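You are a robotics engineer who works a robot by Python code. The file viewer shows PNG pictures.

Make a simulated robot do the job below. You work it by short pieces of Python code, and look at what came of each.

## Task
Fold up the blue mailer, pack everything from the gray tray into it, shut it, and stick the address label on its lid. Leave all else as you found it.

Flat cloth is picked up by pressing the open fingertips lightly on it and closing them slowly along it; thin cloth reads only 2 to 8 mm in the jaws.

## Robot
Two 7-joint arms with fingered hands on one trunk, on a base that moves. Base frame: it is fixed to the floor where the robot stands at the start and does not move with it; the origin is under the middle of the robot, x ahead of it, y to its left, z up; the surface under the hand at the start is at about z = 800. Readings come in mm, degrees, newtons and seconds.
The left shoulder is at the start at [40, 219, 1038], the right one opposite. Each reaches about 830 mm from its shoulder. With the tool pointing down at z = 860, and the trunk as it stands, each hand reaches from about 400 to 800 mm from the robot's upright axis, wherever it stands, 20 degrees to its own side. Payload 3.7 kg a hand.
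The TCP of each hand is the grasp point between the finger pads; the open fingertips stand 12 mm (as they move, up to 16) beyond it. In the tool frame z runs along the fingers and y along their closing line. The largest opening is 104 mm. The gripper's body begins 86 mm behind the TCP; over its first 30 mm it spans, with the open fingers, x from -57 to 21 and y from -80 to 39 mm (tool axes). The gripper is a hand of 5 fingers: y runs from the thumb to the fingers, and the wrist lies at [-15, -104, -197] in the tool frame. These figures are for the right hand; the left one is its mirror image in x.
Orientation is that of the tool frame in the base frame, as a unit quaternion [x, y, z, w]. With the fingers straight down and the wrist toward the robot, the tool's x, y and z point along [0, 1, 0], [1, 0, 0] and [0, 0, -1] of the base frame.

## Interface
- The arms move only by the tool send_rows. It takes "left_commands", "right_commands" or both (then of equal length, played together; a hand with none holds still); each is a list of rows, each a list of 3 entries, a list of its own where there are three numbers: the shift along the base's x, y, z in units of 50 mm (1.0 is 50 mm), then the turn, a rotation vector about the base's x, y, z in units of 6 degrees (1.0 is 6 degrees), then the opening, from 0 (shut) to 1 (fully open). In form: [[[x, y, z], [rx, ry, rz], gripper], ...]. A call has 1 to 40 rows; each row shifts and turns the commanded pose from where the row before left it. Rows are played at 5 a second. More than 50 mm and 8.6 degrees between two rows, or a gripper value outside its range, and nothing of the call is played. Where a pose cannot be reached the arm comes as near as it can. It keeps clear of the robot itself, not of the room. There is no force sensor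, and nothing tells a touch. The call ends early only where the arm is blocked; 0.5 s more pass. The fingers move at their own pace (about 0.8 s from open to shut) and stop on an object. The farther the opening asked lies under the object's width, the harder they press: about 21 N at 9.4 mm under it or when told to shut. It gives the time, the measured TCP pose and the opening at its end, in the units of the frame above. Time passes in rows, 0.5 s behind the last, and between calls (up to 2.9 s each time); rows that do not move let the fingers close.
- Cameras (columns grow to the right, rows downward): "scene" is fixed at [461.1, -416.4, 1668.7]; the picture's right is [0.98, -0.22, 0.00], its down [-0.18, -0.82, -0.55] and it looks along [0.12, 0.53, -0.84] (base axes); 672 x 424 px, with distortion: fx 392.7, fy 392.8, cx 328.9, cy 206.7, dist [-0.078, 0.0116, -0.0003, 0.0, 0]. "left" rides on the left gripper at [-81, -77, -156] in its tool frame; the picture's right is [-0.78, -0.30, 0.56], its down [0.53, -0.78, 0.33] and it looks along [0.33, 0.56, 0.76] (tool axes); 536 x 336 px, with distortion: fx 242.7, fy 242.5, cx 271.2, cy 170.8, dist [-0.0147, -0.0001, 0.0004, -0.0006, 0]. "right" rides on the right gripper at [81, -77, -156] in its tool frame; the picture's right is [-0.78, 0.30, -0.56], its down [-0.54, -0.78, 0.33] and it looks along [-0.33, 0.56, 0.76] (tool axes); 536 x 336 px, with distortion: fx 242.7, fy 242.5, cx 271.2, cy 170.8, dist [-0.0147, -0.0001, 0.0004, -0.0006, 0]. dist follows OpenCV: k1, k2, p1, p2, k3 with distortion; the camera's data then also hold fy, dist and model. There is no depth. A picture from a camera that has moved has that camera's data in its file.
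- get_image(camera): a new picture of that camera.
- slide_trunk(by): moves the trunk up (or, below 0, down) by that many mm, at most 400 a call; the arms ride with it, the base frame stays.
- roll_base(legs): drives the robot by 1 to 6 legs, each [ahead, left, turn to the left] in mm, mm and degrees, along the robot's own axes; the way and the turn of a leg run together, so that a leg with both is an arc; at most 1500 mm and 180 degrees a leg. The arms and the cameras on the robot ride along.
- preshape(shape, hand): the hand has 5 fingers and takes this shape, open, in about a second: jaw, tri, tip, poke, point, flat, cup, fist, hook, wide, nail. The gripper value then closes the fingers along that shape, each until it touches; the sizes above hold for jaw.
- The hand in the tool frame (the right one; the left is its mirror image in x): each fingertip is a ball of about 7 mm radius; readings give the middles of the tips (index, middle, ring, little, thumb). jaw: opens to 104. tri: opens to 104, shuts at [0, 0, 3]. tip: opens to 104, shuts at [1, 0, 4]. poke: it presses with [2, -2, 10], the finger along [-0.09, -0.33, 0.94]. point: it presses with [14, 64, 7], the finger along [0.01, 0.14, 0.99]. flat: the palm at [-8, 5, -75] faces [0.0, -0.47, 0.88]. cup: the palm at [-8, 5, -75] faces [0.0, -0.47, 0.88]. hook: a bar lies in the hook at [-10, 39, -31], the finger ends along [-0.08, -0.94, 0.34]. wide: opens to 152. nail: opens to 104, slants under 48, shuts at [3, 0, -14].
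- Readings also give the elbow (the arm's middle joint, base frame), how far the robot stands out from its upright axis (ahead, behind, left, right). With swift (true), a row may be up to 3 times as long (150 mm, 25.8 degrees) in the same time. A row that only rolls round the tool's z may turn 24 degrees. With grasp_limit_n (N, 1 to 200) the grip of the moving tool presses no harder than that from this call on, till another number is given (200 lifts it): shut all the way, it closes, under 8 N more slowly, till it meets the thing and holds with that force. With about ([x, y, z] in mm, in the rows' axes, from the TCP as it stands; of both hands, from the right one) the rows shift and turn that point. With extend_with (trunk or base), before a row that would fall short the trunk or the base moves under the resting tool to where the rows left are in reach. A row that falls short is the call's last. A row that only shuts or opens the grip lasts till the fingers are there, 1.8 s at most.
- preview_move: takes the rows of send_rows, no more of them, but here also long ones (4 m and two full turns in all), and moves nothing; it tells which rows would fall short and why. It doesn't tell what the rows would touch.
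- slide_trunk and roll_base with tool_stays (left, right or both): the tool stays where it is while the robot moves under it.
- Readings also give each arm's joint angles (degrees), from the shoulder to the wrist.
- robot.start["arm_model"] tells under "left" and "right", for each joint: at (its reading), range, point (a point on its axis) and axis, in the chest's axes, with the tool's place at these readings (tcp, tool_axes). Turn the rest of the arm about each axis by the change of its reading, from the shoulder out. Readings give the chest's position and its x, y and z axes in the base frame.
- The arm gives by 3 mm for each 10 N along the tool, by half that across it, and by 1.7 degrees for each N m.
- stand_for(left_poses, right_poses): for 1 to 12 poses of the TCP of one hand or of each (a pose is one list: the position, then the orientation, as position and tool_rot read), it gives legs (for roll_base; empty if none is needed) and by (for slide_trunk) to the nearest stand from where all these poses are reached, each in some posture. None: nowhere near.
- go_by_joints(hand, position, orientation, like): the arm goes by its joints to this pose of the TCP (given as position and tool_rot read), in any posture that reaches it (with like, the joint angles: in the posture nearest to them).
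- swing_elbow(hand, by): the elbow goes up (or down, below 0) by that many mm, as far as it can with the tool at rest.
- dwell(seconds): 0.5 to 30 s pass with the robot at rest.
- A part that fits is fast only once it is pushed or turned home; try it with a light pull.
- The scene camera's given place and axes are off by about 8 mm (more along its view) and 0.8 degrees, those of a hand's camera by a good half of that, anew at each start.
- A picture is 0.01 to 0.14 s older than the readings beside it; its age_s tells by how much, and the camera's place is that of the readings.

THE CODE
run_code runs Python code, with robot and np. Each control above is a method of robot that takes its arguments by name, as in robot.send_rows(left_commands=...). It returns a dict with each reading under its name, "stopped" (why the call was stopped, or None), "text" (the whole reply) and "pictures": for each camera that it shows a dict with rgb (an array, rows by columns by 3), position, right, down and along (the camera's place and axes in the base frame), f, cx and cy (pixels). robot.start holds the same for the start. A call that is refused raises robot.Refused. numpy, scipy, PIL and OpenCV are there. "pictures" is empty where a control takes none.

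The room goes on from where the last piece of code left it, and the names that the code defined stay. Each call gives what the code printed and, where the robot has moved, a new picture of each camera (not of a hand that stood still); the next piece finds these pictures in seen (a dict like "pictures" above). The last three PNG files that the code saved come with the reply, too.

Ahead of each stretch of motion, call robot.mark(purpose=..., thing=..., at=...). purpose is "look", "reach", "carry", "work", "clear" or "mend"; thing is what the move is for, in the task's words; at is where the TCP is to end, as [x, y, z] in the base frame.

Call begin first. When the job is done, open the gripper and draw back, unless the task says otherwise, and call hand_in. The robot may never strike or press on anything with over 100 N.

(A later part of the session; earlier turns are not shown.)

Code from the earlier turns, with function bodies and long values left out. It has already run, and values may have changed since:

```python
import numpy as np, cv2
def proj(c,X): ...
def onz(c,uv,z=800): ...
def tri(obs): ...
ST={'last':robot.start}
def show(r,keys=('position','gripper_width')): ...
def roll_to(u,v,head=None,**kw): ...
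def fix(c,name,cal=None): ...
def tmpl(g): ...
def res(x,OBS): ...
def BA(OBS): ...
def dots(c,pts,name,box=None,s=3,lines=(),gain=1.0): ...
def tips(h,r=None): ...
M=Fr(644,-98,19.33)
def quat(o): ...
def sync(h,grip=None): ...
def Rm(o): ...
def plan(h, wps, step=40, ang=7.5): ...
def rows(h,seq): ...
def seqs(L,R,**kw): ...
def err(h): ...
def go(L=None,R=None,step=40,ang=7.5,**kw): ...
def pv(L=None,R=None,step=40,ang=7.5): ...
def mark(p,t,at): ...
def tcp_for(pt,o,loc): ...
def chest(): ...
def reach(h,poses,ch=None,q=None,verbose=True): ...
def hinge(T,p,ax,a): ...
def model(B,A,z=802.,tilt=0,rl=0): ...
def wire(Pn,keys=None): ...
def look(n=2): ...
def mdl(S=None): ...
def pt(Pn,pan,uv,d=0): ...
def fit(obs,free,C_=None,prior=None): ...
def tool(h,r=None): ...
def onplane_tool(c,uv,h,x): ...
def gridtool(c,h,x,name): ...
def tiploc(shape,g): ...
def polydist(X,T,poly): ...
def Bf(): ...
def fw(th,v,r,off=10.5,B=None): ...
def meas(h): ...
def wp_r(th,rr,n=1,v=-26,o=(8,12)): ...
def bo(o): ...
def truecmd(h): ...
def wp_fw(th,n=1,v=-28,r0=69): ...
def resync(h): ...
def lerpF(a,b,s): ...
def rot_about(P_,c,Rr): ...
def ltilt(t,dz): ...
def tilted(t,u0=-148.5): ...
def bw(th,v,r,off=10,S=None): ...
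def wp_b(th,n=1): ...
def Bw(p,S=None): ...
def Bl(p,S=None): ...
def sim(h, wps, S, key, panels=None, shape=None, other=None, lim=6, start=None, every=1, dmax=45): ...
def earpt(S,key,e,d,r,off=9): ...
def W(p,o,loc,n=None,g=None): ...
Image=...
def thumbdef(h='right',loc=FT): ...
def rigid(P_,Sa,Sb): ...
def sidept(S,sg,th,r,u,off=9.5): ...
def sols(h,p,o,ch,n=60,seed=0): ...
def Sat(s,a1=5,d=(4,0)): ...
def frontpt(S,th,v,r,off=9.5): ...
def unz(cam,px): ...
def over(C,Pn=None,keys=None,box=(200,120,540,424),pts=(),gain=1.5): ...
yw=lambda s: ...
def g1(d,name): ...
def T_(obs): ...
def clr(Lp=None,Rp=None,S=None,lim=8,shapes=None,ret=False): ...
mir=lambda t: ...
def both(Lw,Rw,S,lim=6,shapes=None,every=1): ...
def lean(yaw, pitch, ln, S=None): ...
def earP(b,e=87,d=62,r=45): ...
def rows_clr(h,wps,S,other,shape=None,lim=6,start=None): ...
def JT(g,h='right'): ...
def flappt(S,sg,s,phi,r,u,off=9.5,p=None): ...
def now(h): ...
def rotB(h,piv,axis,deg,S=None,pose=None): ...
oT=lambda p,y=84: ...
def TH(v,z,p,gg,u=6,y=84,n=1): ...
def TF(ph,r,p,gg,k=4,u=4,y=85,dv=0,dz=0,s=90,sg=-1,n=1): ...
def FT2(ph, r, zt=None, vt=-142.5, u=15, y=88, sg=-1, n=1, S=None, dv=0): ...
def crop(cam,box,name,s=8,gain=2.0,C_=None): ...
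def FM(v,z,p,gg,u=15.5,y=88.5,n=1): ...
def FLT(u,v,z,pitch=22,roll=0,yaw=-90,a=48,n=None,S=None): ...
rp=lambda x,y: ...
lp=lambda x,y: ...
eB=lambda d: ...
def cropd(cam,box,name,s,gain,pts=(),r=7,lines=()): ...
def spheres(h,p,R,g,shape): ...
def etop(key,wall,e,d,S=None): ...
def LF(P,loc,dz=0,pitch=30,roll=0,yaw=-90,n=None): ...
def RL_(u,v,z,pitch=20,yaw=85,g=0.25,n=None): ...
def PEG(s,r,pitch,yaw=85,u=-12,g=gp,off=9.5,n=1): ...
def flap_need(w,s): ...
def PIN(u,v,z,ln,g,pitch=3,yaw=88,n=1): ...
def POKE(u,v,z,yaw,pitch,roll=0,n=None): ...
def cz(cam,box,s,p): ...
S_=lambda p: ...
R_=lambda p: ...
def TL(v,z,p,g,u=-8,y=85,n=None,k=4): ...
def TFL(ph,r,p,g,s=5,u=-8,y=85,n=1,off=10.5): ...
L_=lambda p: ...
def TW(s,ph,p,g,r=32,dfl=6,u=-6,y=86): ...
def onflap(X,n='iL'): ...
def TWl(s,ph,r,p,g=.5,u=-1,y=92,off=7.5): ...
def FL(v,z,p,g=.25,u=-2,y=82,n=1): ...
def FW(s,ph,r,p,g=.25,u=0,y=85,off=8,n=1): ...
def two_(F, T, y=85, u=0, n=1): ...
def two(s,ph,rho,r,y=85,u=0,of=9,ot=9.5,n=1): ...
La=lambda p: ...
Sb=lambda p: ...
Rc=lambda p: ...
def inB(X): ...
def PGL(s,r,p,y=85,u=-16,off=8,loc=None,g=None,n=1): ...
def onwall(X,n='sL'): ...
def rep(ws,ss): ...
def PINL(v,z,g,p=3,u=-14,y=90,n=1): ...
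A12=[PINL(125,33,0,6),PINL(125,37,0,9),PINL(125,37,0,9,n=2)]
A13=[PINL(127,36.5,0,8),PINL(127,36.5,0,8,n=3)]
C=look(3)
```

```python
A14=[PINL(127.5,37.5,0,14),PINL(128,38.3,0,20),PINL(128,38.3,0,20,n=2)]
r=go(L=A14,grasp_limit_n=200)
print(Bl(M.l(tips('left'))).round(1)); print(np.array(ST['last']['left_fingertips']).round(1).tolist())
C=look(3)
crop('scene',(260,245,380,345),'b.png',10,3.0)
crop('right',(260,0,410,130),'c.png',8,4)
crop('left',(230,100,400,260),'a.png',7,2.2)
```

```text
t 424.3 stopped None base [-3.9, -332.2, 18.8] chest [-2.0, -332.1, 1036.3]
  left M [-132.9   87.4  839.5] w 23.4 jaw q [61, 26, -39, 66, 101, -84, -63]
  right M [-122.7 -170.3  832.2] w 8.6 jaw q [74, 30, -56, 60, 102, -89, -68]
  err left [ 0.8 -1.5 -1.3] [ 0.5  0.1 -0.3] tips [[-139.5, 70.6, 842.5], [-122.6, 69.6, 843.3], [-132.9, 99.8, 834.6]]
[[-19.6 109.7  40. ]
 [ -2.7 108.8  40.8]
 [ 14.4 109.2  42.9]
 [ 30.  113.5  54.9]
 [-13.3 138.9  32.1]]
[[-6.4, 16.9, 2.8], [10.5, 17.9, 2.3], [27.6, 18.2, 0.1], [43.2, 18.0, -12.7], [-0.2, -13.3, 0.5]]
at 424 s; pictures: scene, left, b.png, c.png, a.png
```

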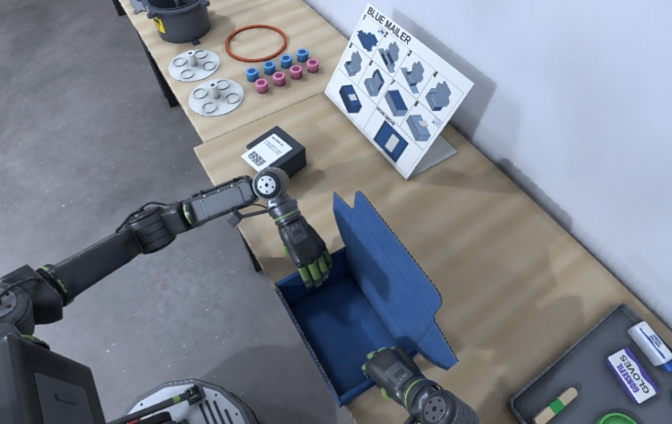

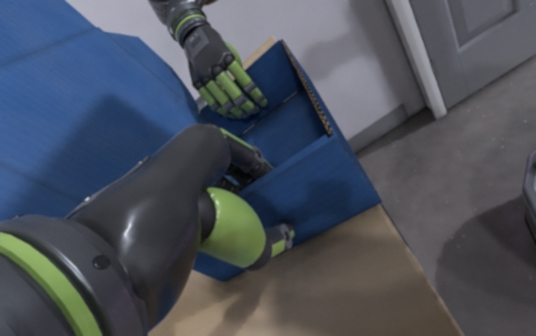

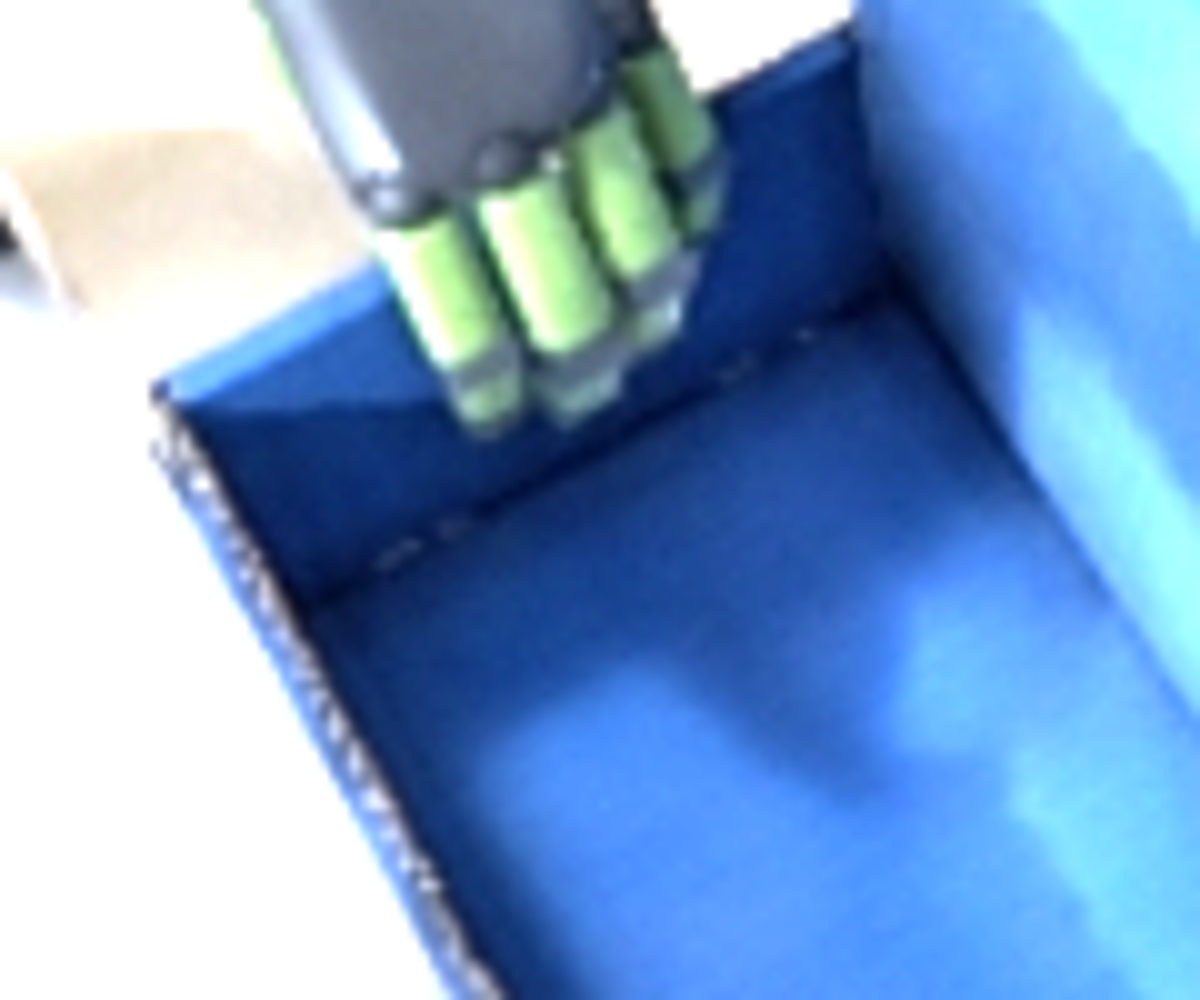

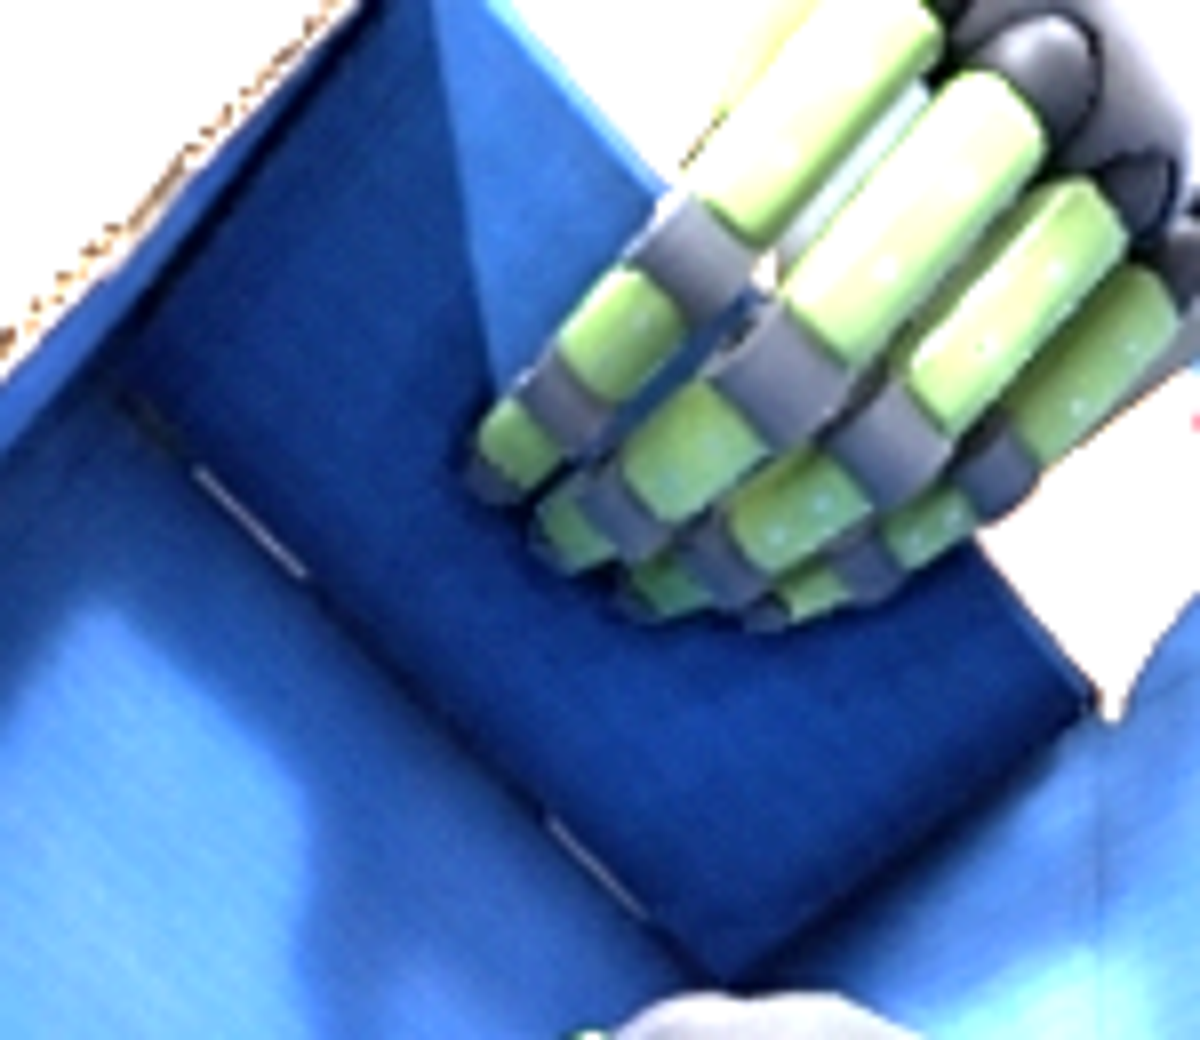

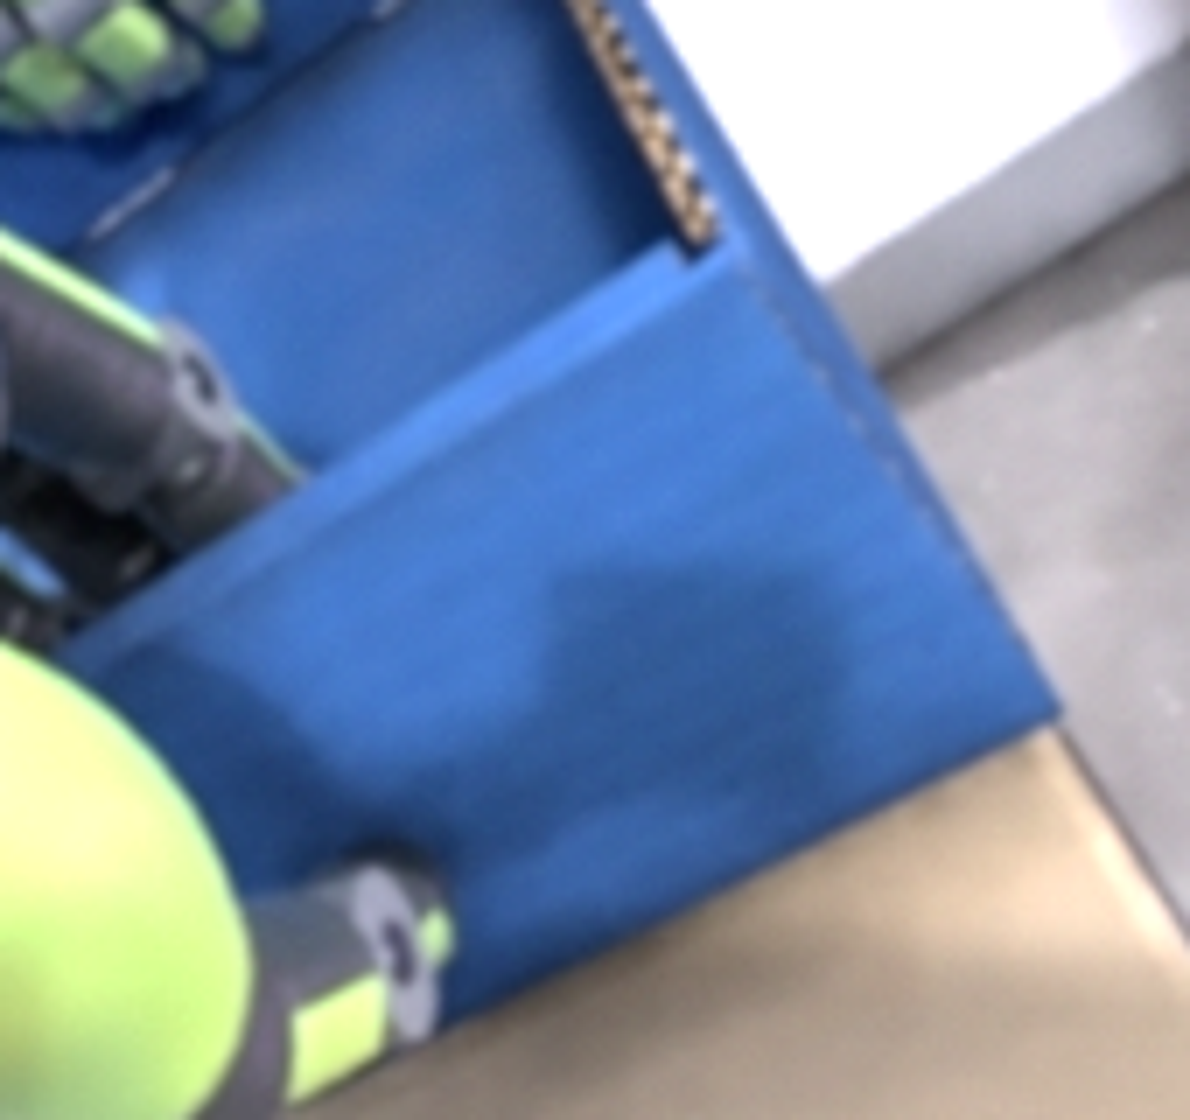

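```python
A15=[PINL(122,37,.25,14),PINL(120.5,32,.25,8),PINL(120,26,.25,3),PINL(120,26,.25,3),PINL(126,26,0,3),PINL(127,26,0,3,n=3)]
mark('work','left side flap of the mailer',A15[-1][0])
r=go(L=A15)
print(Bl(M.l(tips('left'))).round(1)); print(np.array(ST['last']['left_fingertips']).round(1).tolist())
C=look(3)
crop('scene',(260,245,380,345),'b.png',10,3.0)
crop('right',(260,0,410,130),'c.png',8,4)
crop('left',(230,100,400,260),'a.png',7,2.2)
```

```text
t 425.9 stopped None base [-3.8, -332.2, 18.8] chest [-1.9, -332.5, 1036.3]
  left M [-133.6   83.8  828.9] w 23.6 jaw q [67, 24, -48, 68, 91, -87, -56]
  right M [-122.5 -170.1  832.2] w 8.5 jaw q [74, 30, -56, 60, 102, -89, -68]
  err left [ 0.1 -4.1  0.4] [-0.3 -0.2 -0.2] tips [[-139.8, 66.1, 826.5], [-122.6, 64.8, 827.7], [-133.3, 100.6, 826.4]]
[[-19.9 105.2  24. ]
 [ -2.7 104.   25.2]
 [ 13.7 104.8  26.5]
 [ 29.1 105.6  39.7]
 [-13.7 139.7  23.9]]
[[-6.0, 17.6, 3.4], [11.2, 18.8, 2.3], [27.6, 18.0, 1.0], [43.0, 17.9, -12.2], [0.1, -16.9, 1.5]]
at 426 s; pictures: scene, left, b.png, c.png, a.png
```

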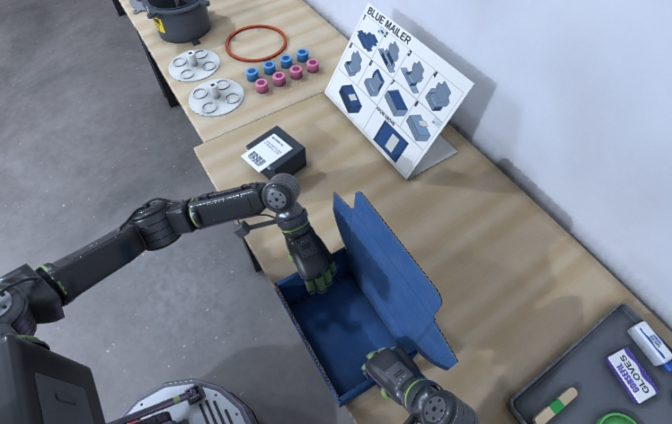

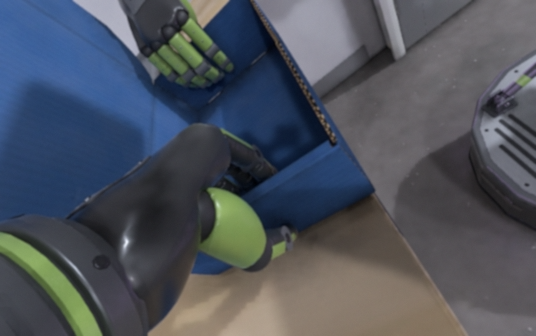

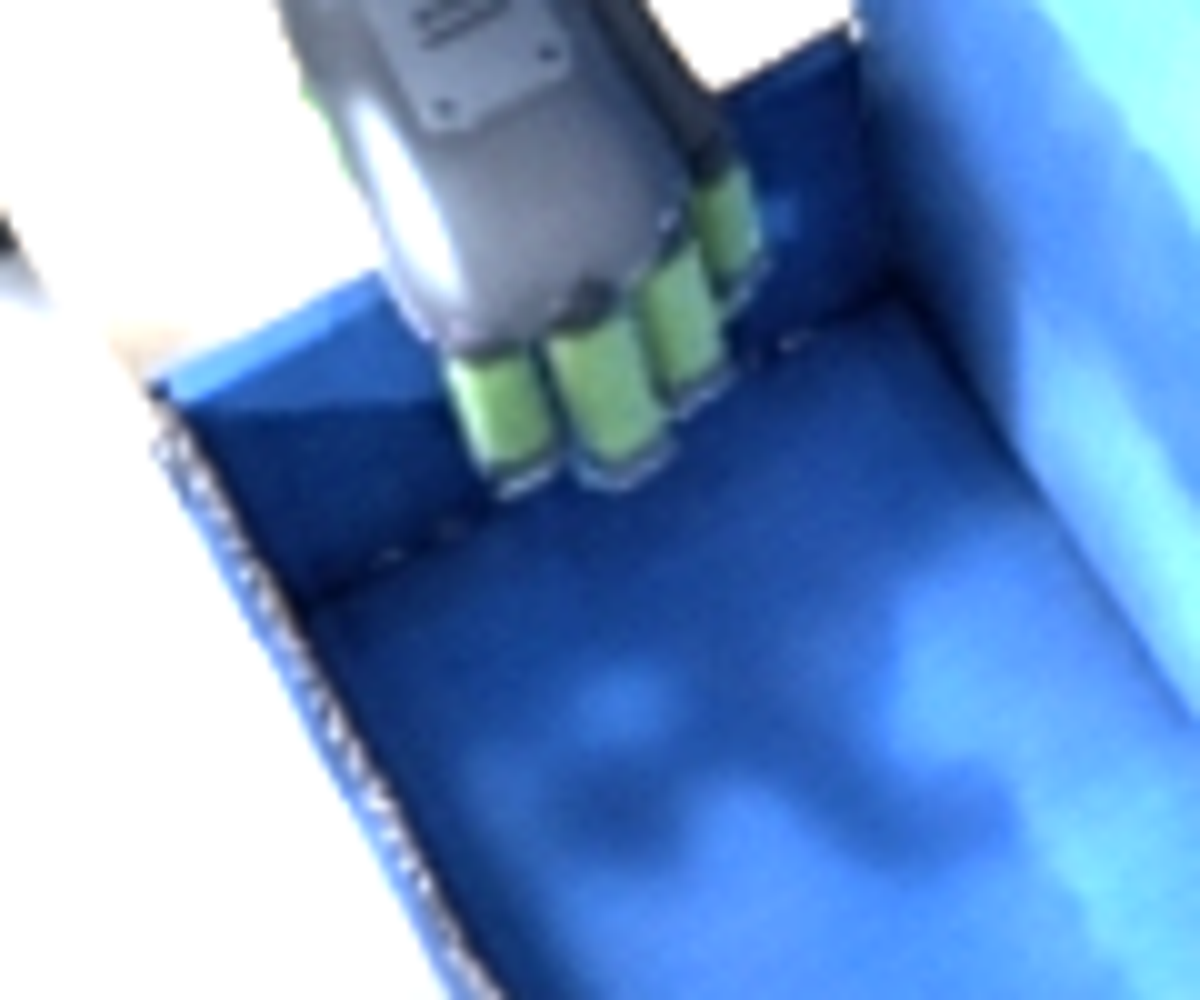

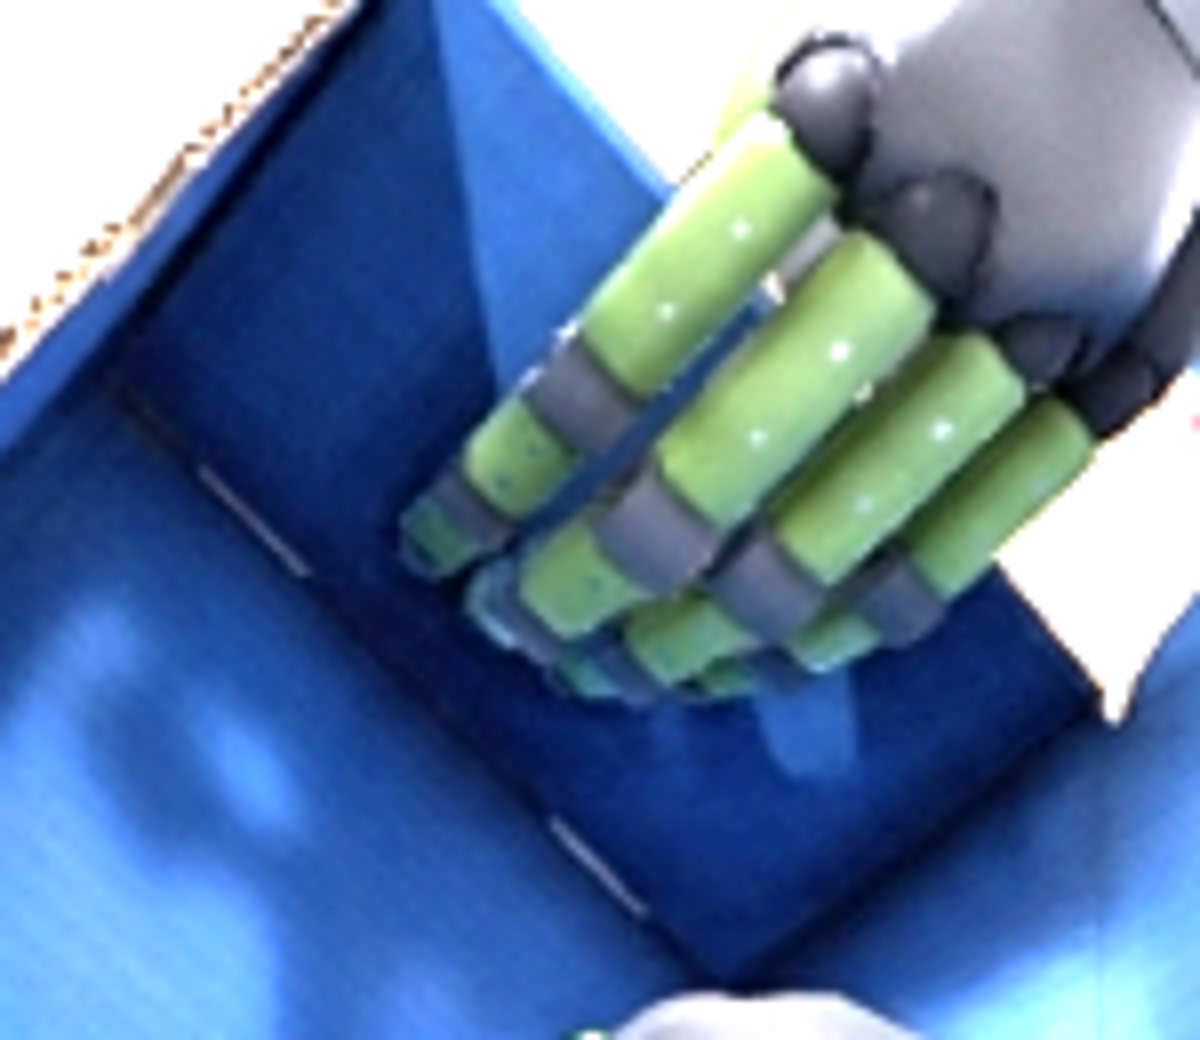

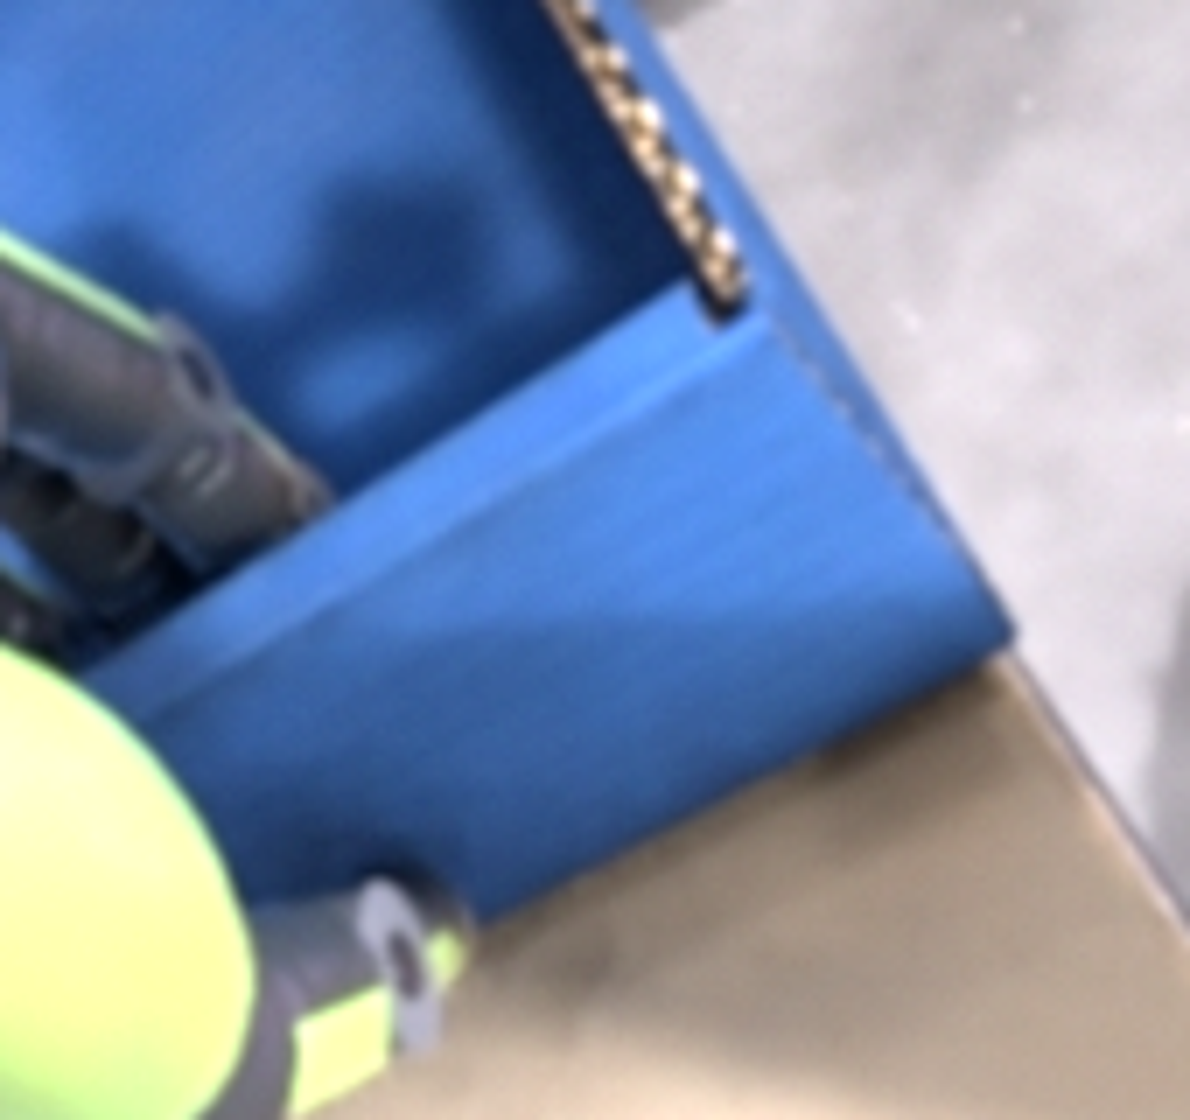

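```python
C=look(12)
def gcrop(cam,box,name,s,lo=0,hi=90,gam=0.8):
    im=C[cam]['rgb'].astype(float)[box[1]:box[3],box[0]:box[2]]
    im=(np.clip((im-lo)/(hi-lo),0,1)**gam*255).astype(np.uint8)
    Image.fromarray(im).resize(((box[2]-box[0])*s,(box[3]-box[1])*s),Image.LANCZOS).save(name)
gcrop('right',(265,35,365,130),'a.png',11,0,70)
gcrop('left',(190,20,290,125),'b.png',10,0,100)
gcrop('scene',(285,280,360,320),'c.png',15,0,80)
```

```text
at 426 s; pictures: a.png, b.png, c.png
```

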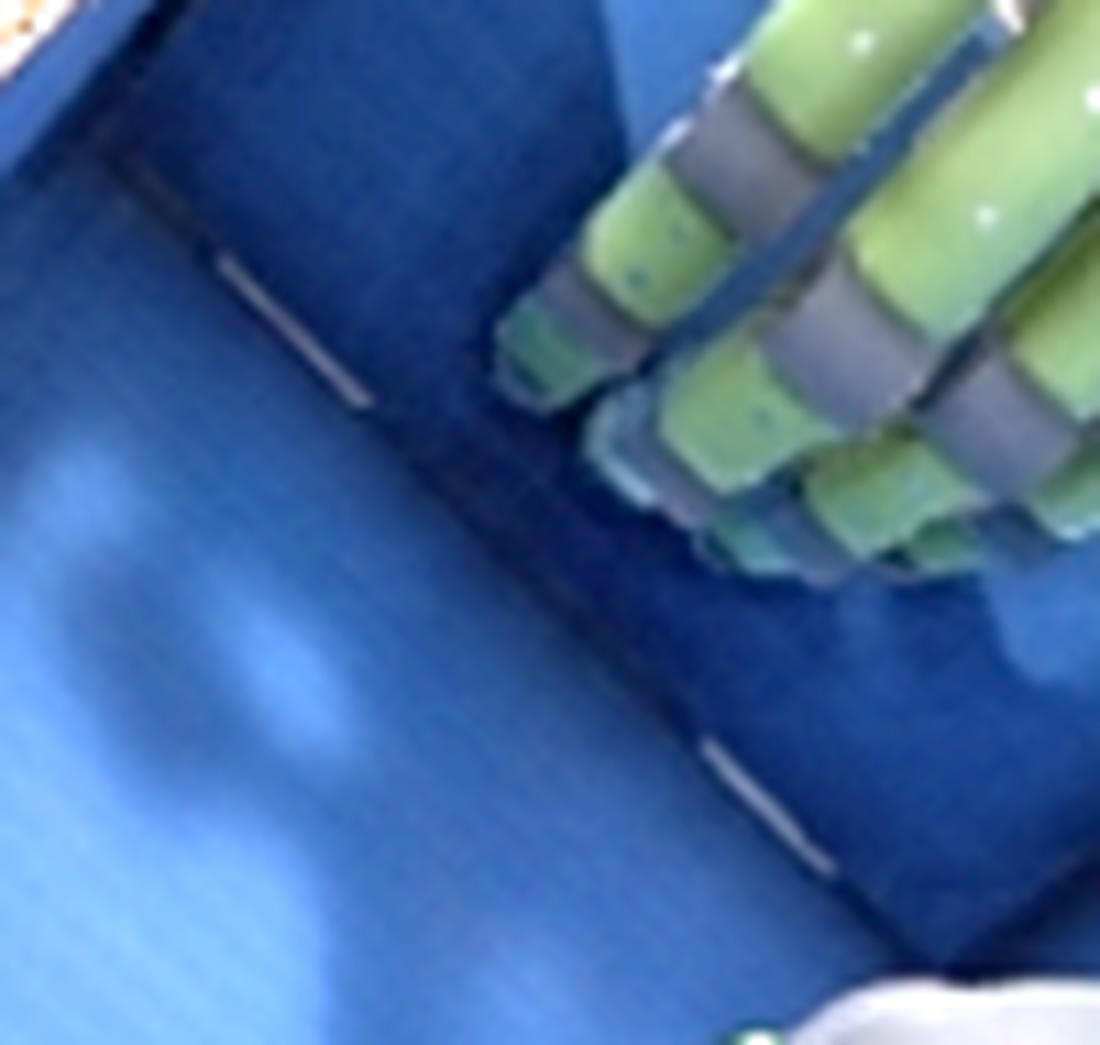

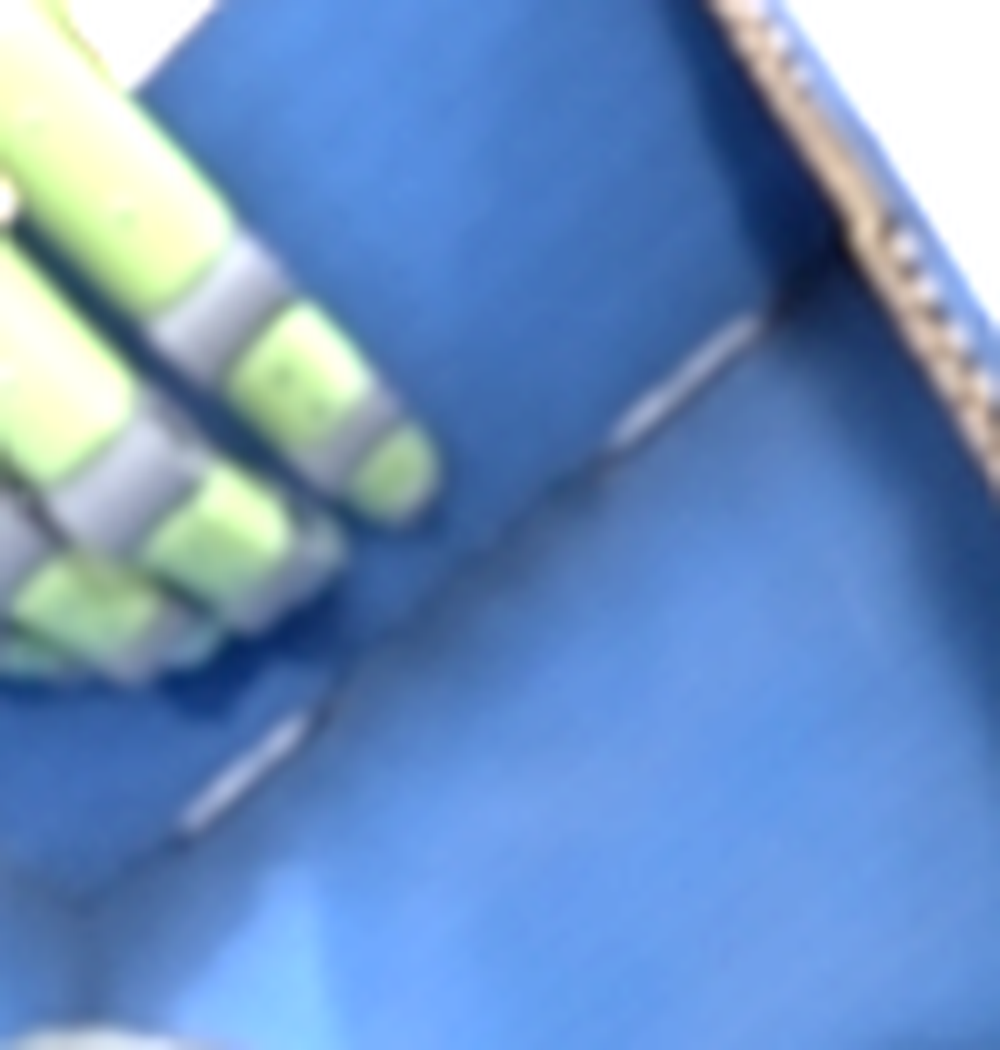

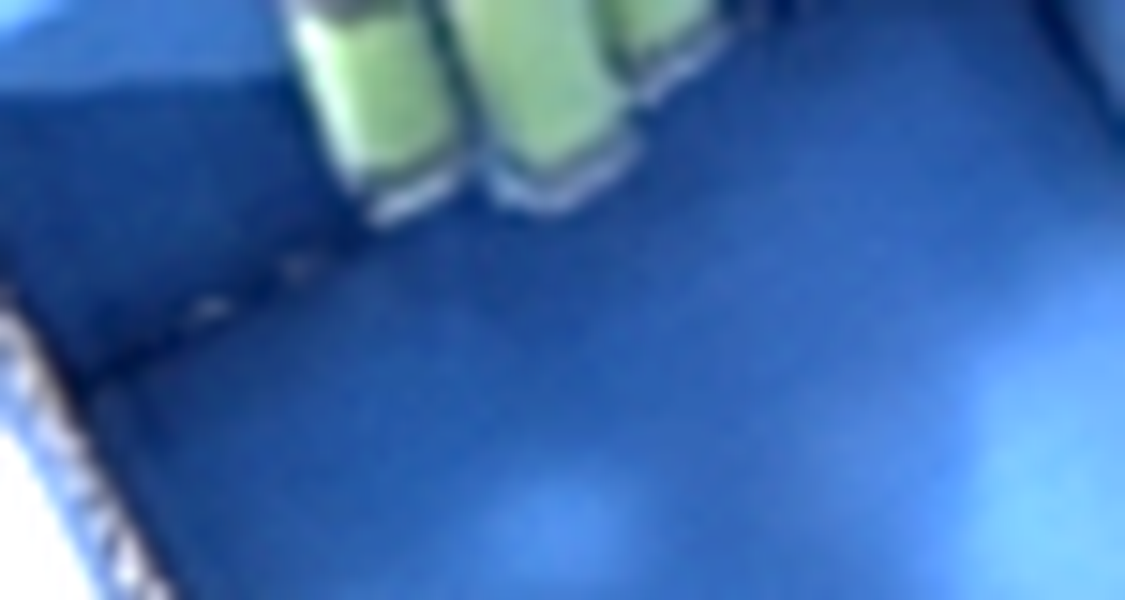

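```python
for p in [(615,445),(760,320),(187,828),(305,715)]:
    a_=np.array((190,20))+(np.array(p)+.5)/10-.5; print('R tab',Bl(M.l(onz(C['left'],a_,804))).round(1))
for p in [(222,258),(368,405),(703,742),(832,870)]:
    a_=np.array((265,35))+(np.array(p)+.5)/11-.5; print('L tab',Bl(M.l(onz(C['right'],a_,804))).round(1))
print('right tips B',Bl(M.l(tips('right'))).round(1))
print('left tips B',Bl(M.l(tips('left'))).round(1))
cropd('left',(150,0,330,130),'a.png',7,2.0,M.l(tips('right')),7,[[Bw([-85,-123.5,0.5]),Bw([85,-123.5,0.5])],[Bw([-85,-123.5,79]),Bw([85,-123.5,79])]])
cropd('right',(240,0,420,140),'b.png',7,3.0,M.l(tips('left')),7,[[Bw([-85,123.5,0.5]),Bw([85,123.5,0.5])],[Bw([-85,123.5,79]),Bw([85,123.5,79])]])
crop('right',(150,80,260,180),'c.png',10,2.2)
```

```text
R tab [ -36.6 -120.5    1.5]
R tab [ -63.7 -119.2    1.5]
R tab [  53.6 -122.1    1.5]
R tab [  26.9 -123.2    1.5]
L tab [-54.  103.3   1.5]
L tab [-28.1 102.5   1.5]
L tab [ 35.7 100.9   1.5]
L tab [ 62.  100.7   1.5]
right tips B [[  -7.7 -117.9   26.7]
 [   9.4 -117.7   27.9]
 [  25.2 -118.3   31.4]
 [  40.6 -116.2   43.6]
 [  -0.5 -137.2   27.2]]
left tips B [[-19.9 105.2  24. ]
 [ -2.7 104.   25.2]
 [ 13.7 104.8  26.5]
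 [ 29.1 105.6  39.7]
 [-13.7 139.7  23.9]]
at 426 s; pictures: a.png, b.png, c.png
```

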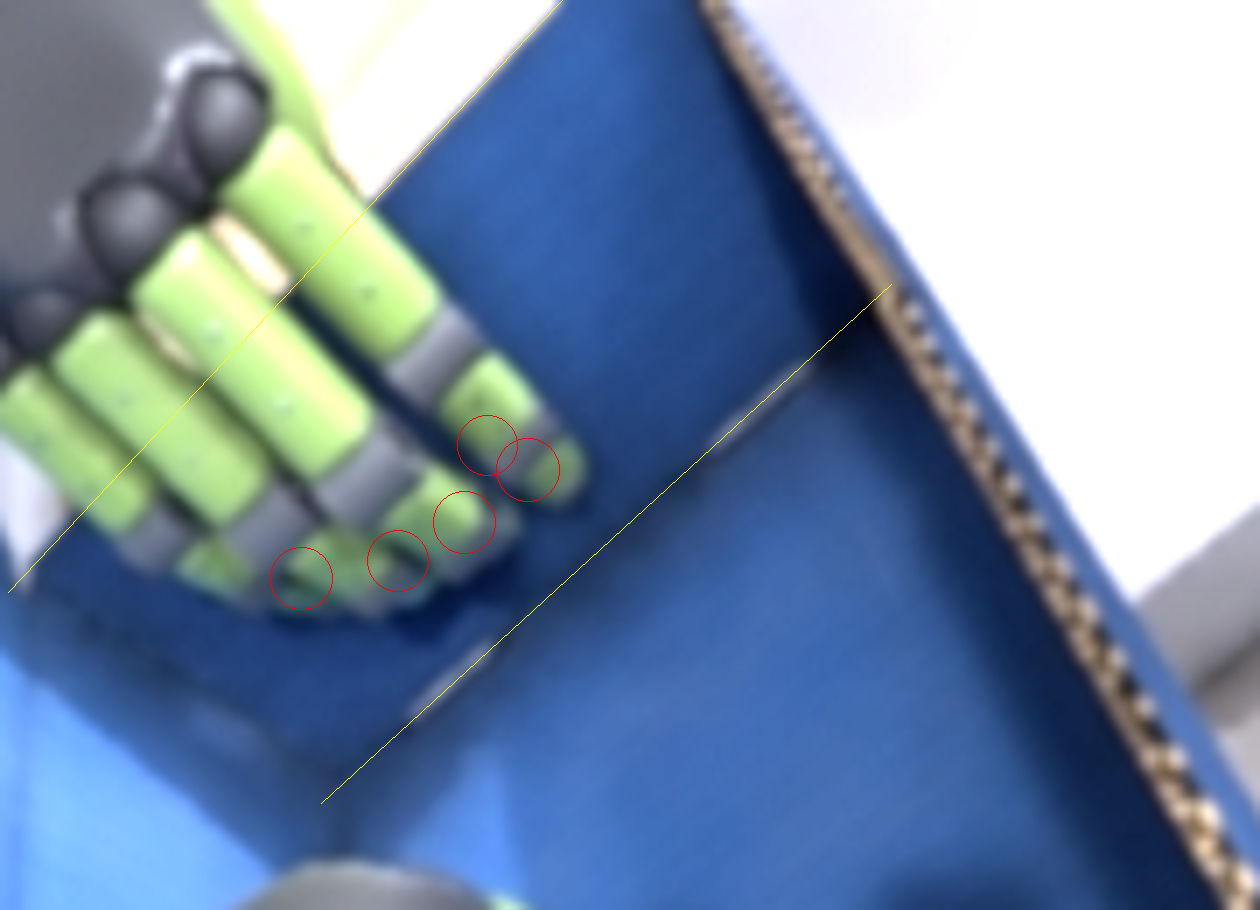

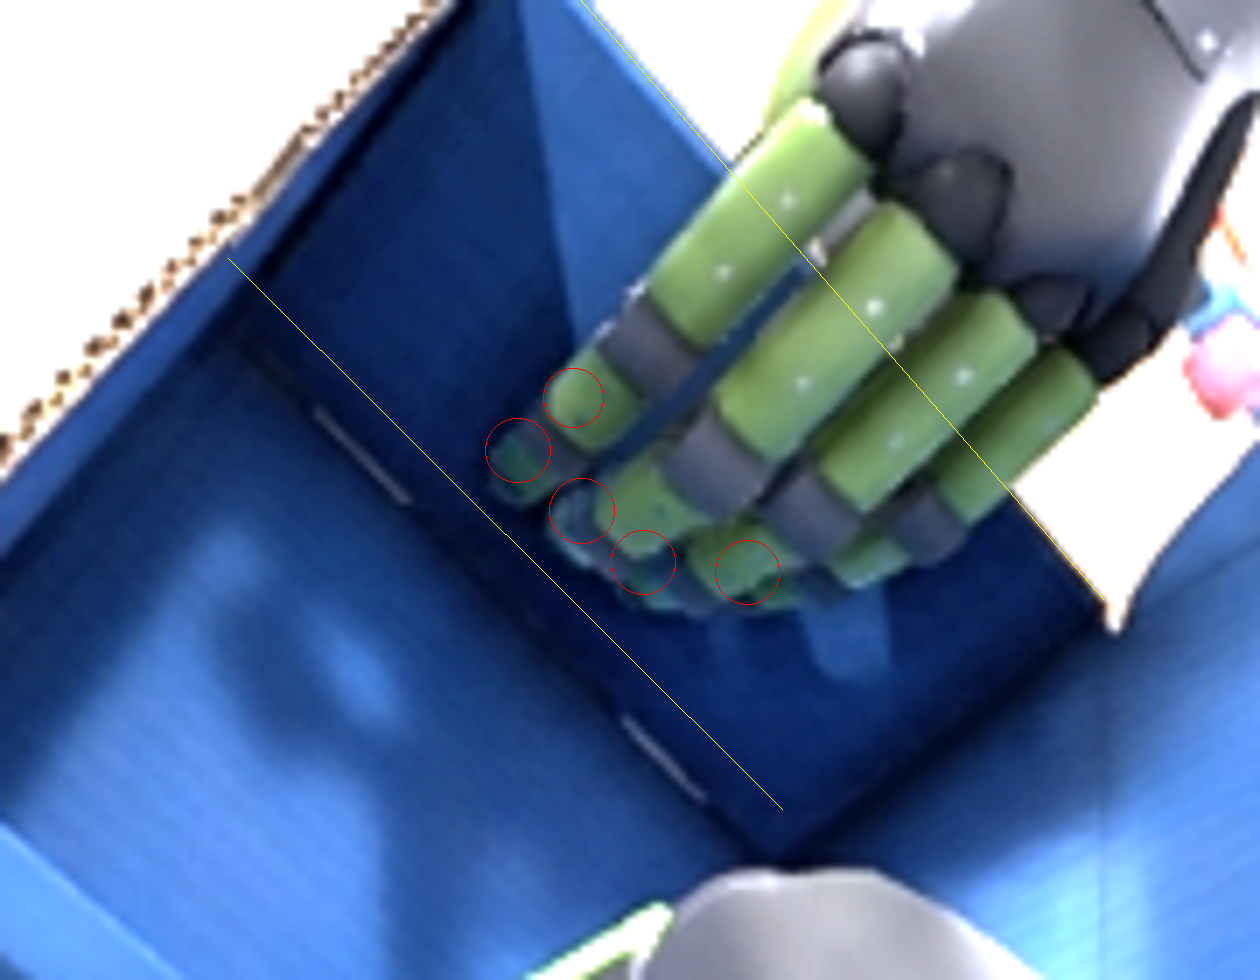

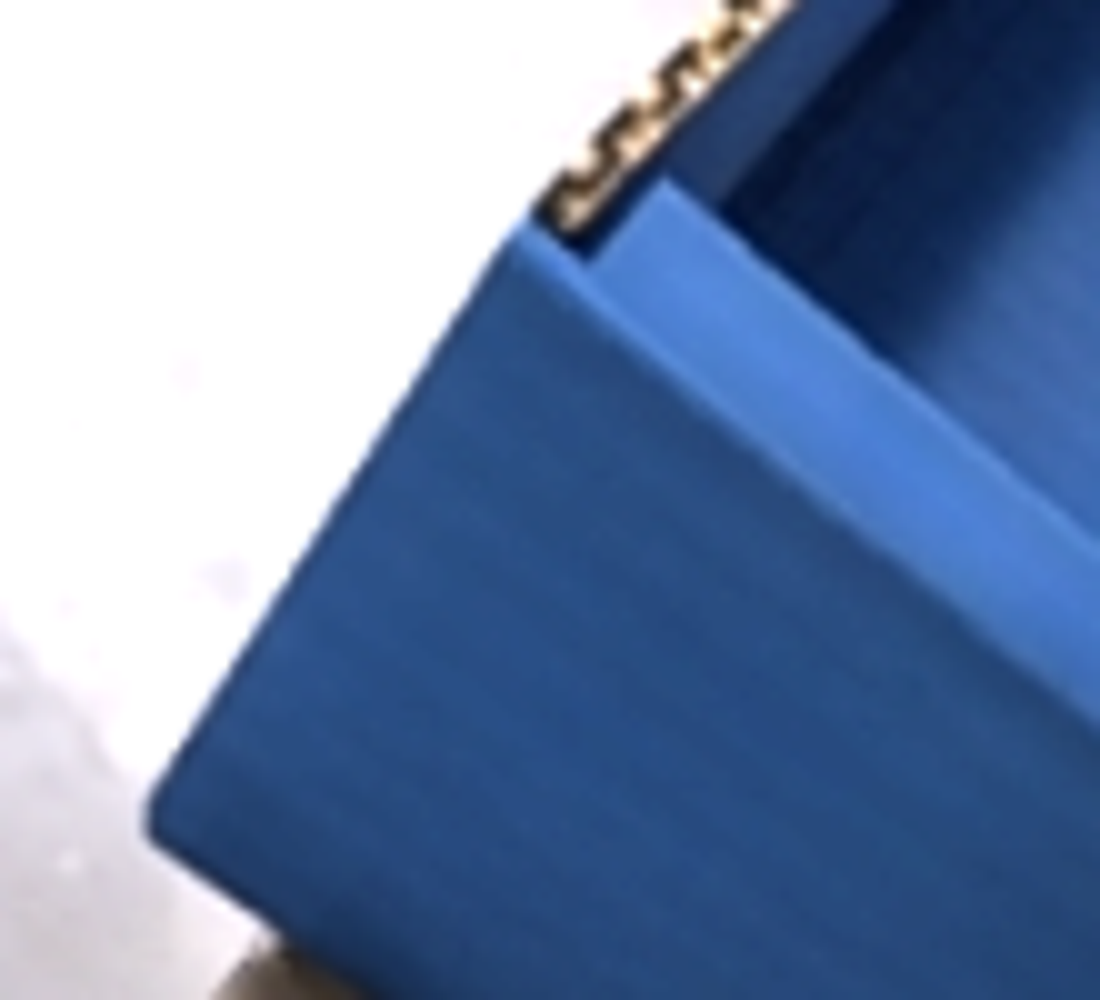

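```python
gcrop('right',(190,80,240,125),'a.png',22,0,170)
gcrop('left',(305,120,355,165),'b.png',22,0,170)
for cam,sg in (('right',-1),('left',1)):
    c=C[cam]; print(cam,'cam B',Bl(M.l(np.array(c['position']))).round(1))
    o=np.array([190,80]) if cam=='right' else np.array([305,120])
    f=lambda u,v,z:((np.array(proj(c,M.w(Bw([u,sg*v,z]))))+.5-o)*22).round().tolist()
    print(' wall top outer',f(-85.5,133,77.5),'wall top inner',f(-85.5,130,77.5),'notch',f(-82,130,79),'f top end',f(-85.5,128,76.5),'f top +10',f(-85.5,118,76.5))
    for t in (-10,0,15,30):
        t_=np.radians(t); print('  tilt',t,f(-82,131.5-6.5*np.cos(t_)+1.5*np.sin(t_),77.5+6.5*np.sin(t_)+1.5*np.cos(t_)),f(-82,131.5-6.5*np.cos(t_)-1.0,77.5+6.5*np.sin(t_)+1.1))
```

```text
right cam B [ -76.2 -222.7  180.3]
 wall top outer [242.0, 639.0] wall top inner [304.0, 569.0] notch [447.0, 630.0] f top end [329.0, 547.0] f top +10 [519.0, 332.0]
  tilt -10 [528.0, 539.0] [535.0, 531.0]
  tilt 0 [543.0, 516.0] [555.0, 504.0]
  tilt 15 [558.0, 492.0] [579.0, 470.0]
  tilt 30 [563.0, 482.0] [592.0, 447.0]
left cam B [-94.3 214.9 184.1]
 wall top outer [604.0, 398.0] wall top inner [554.0, 316.0] notch [408.0, 370.0] f top end [537.0, 282.0] f top +10 [381.0, 28.0]
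  tilt -10 [347.0, 254.0] [342.0, 242.0]
  tilt 0 [330.0, 236.0] [322.0, 218.0]
  tilt 15 [312.0, 220.0] [296.0, 191.0]
  tilt 30 [303.0, 218.0] [279.0, 176.0]
at 426 s; pictures: a.png, b.png
```

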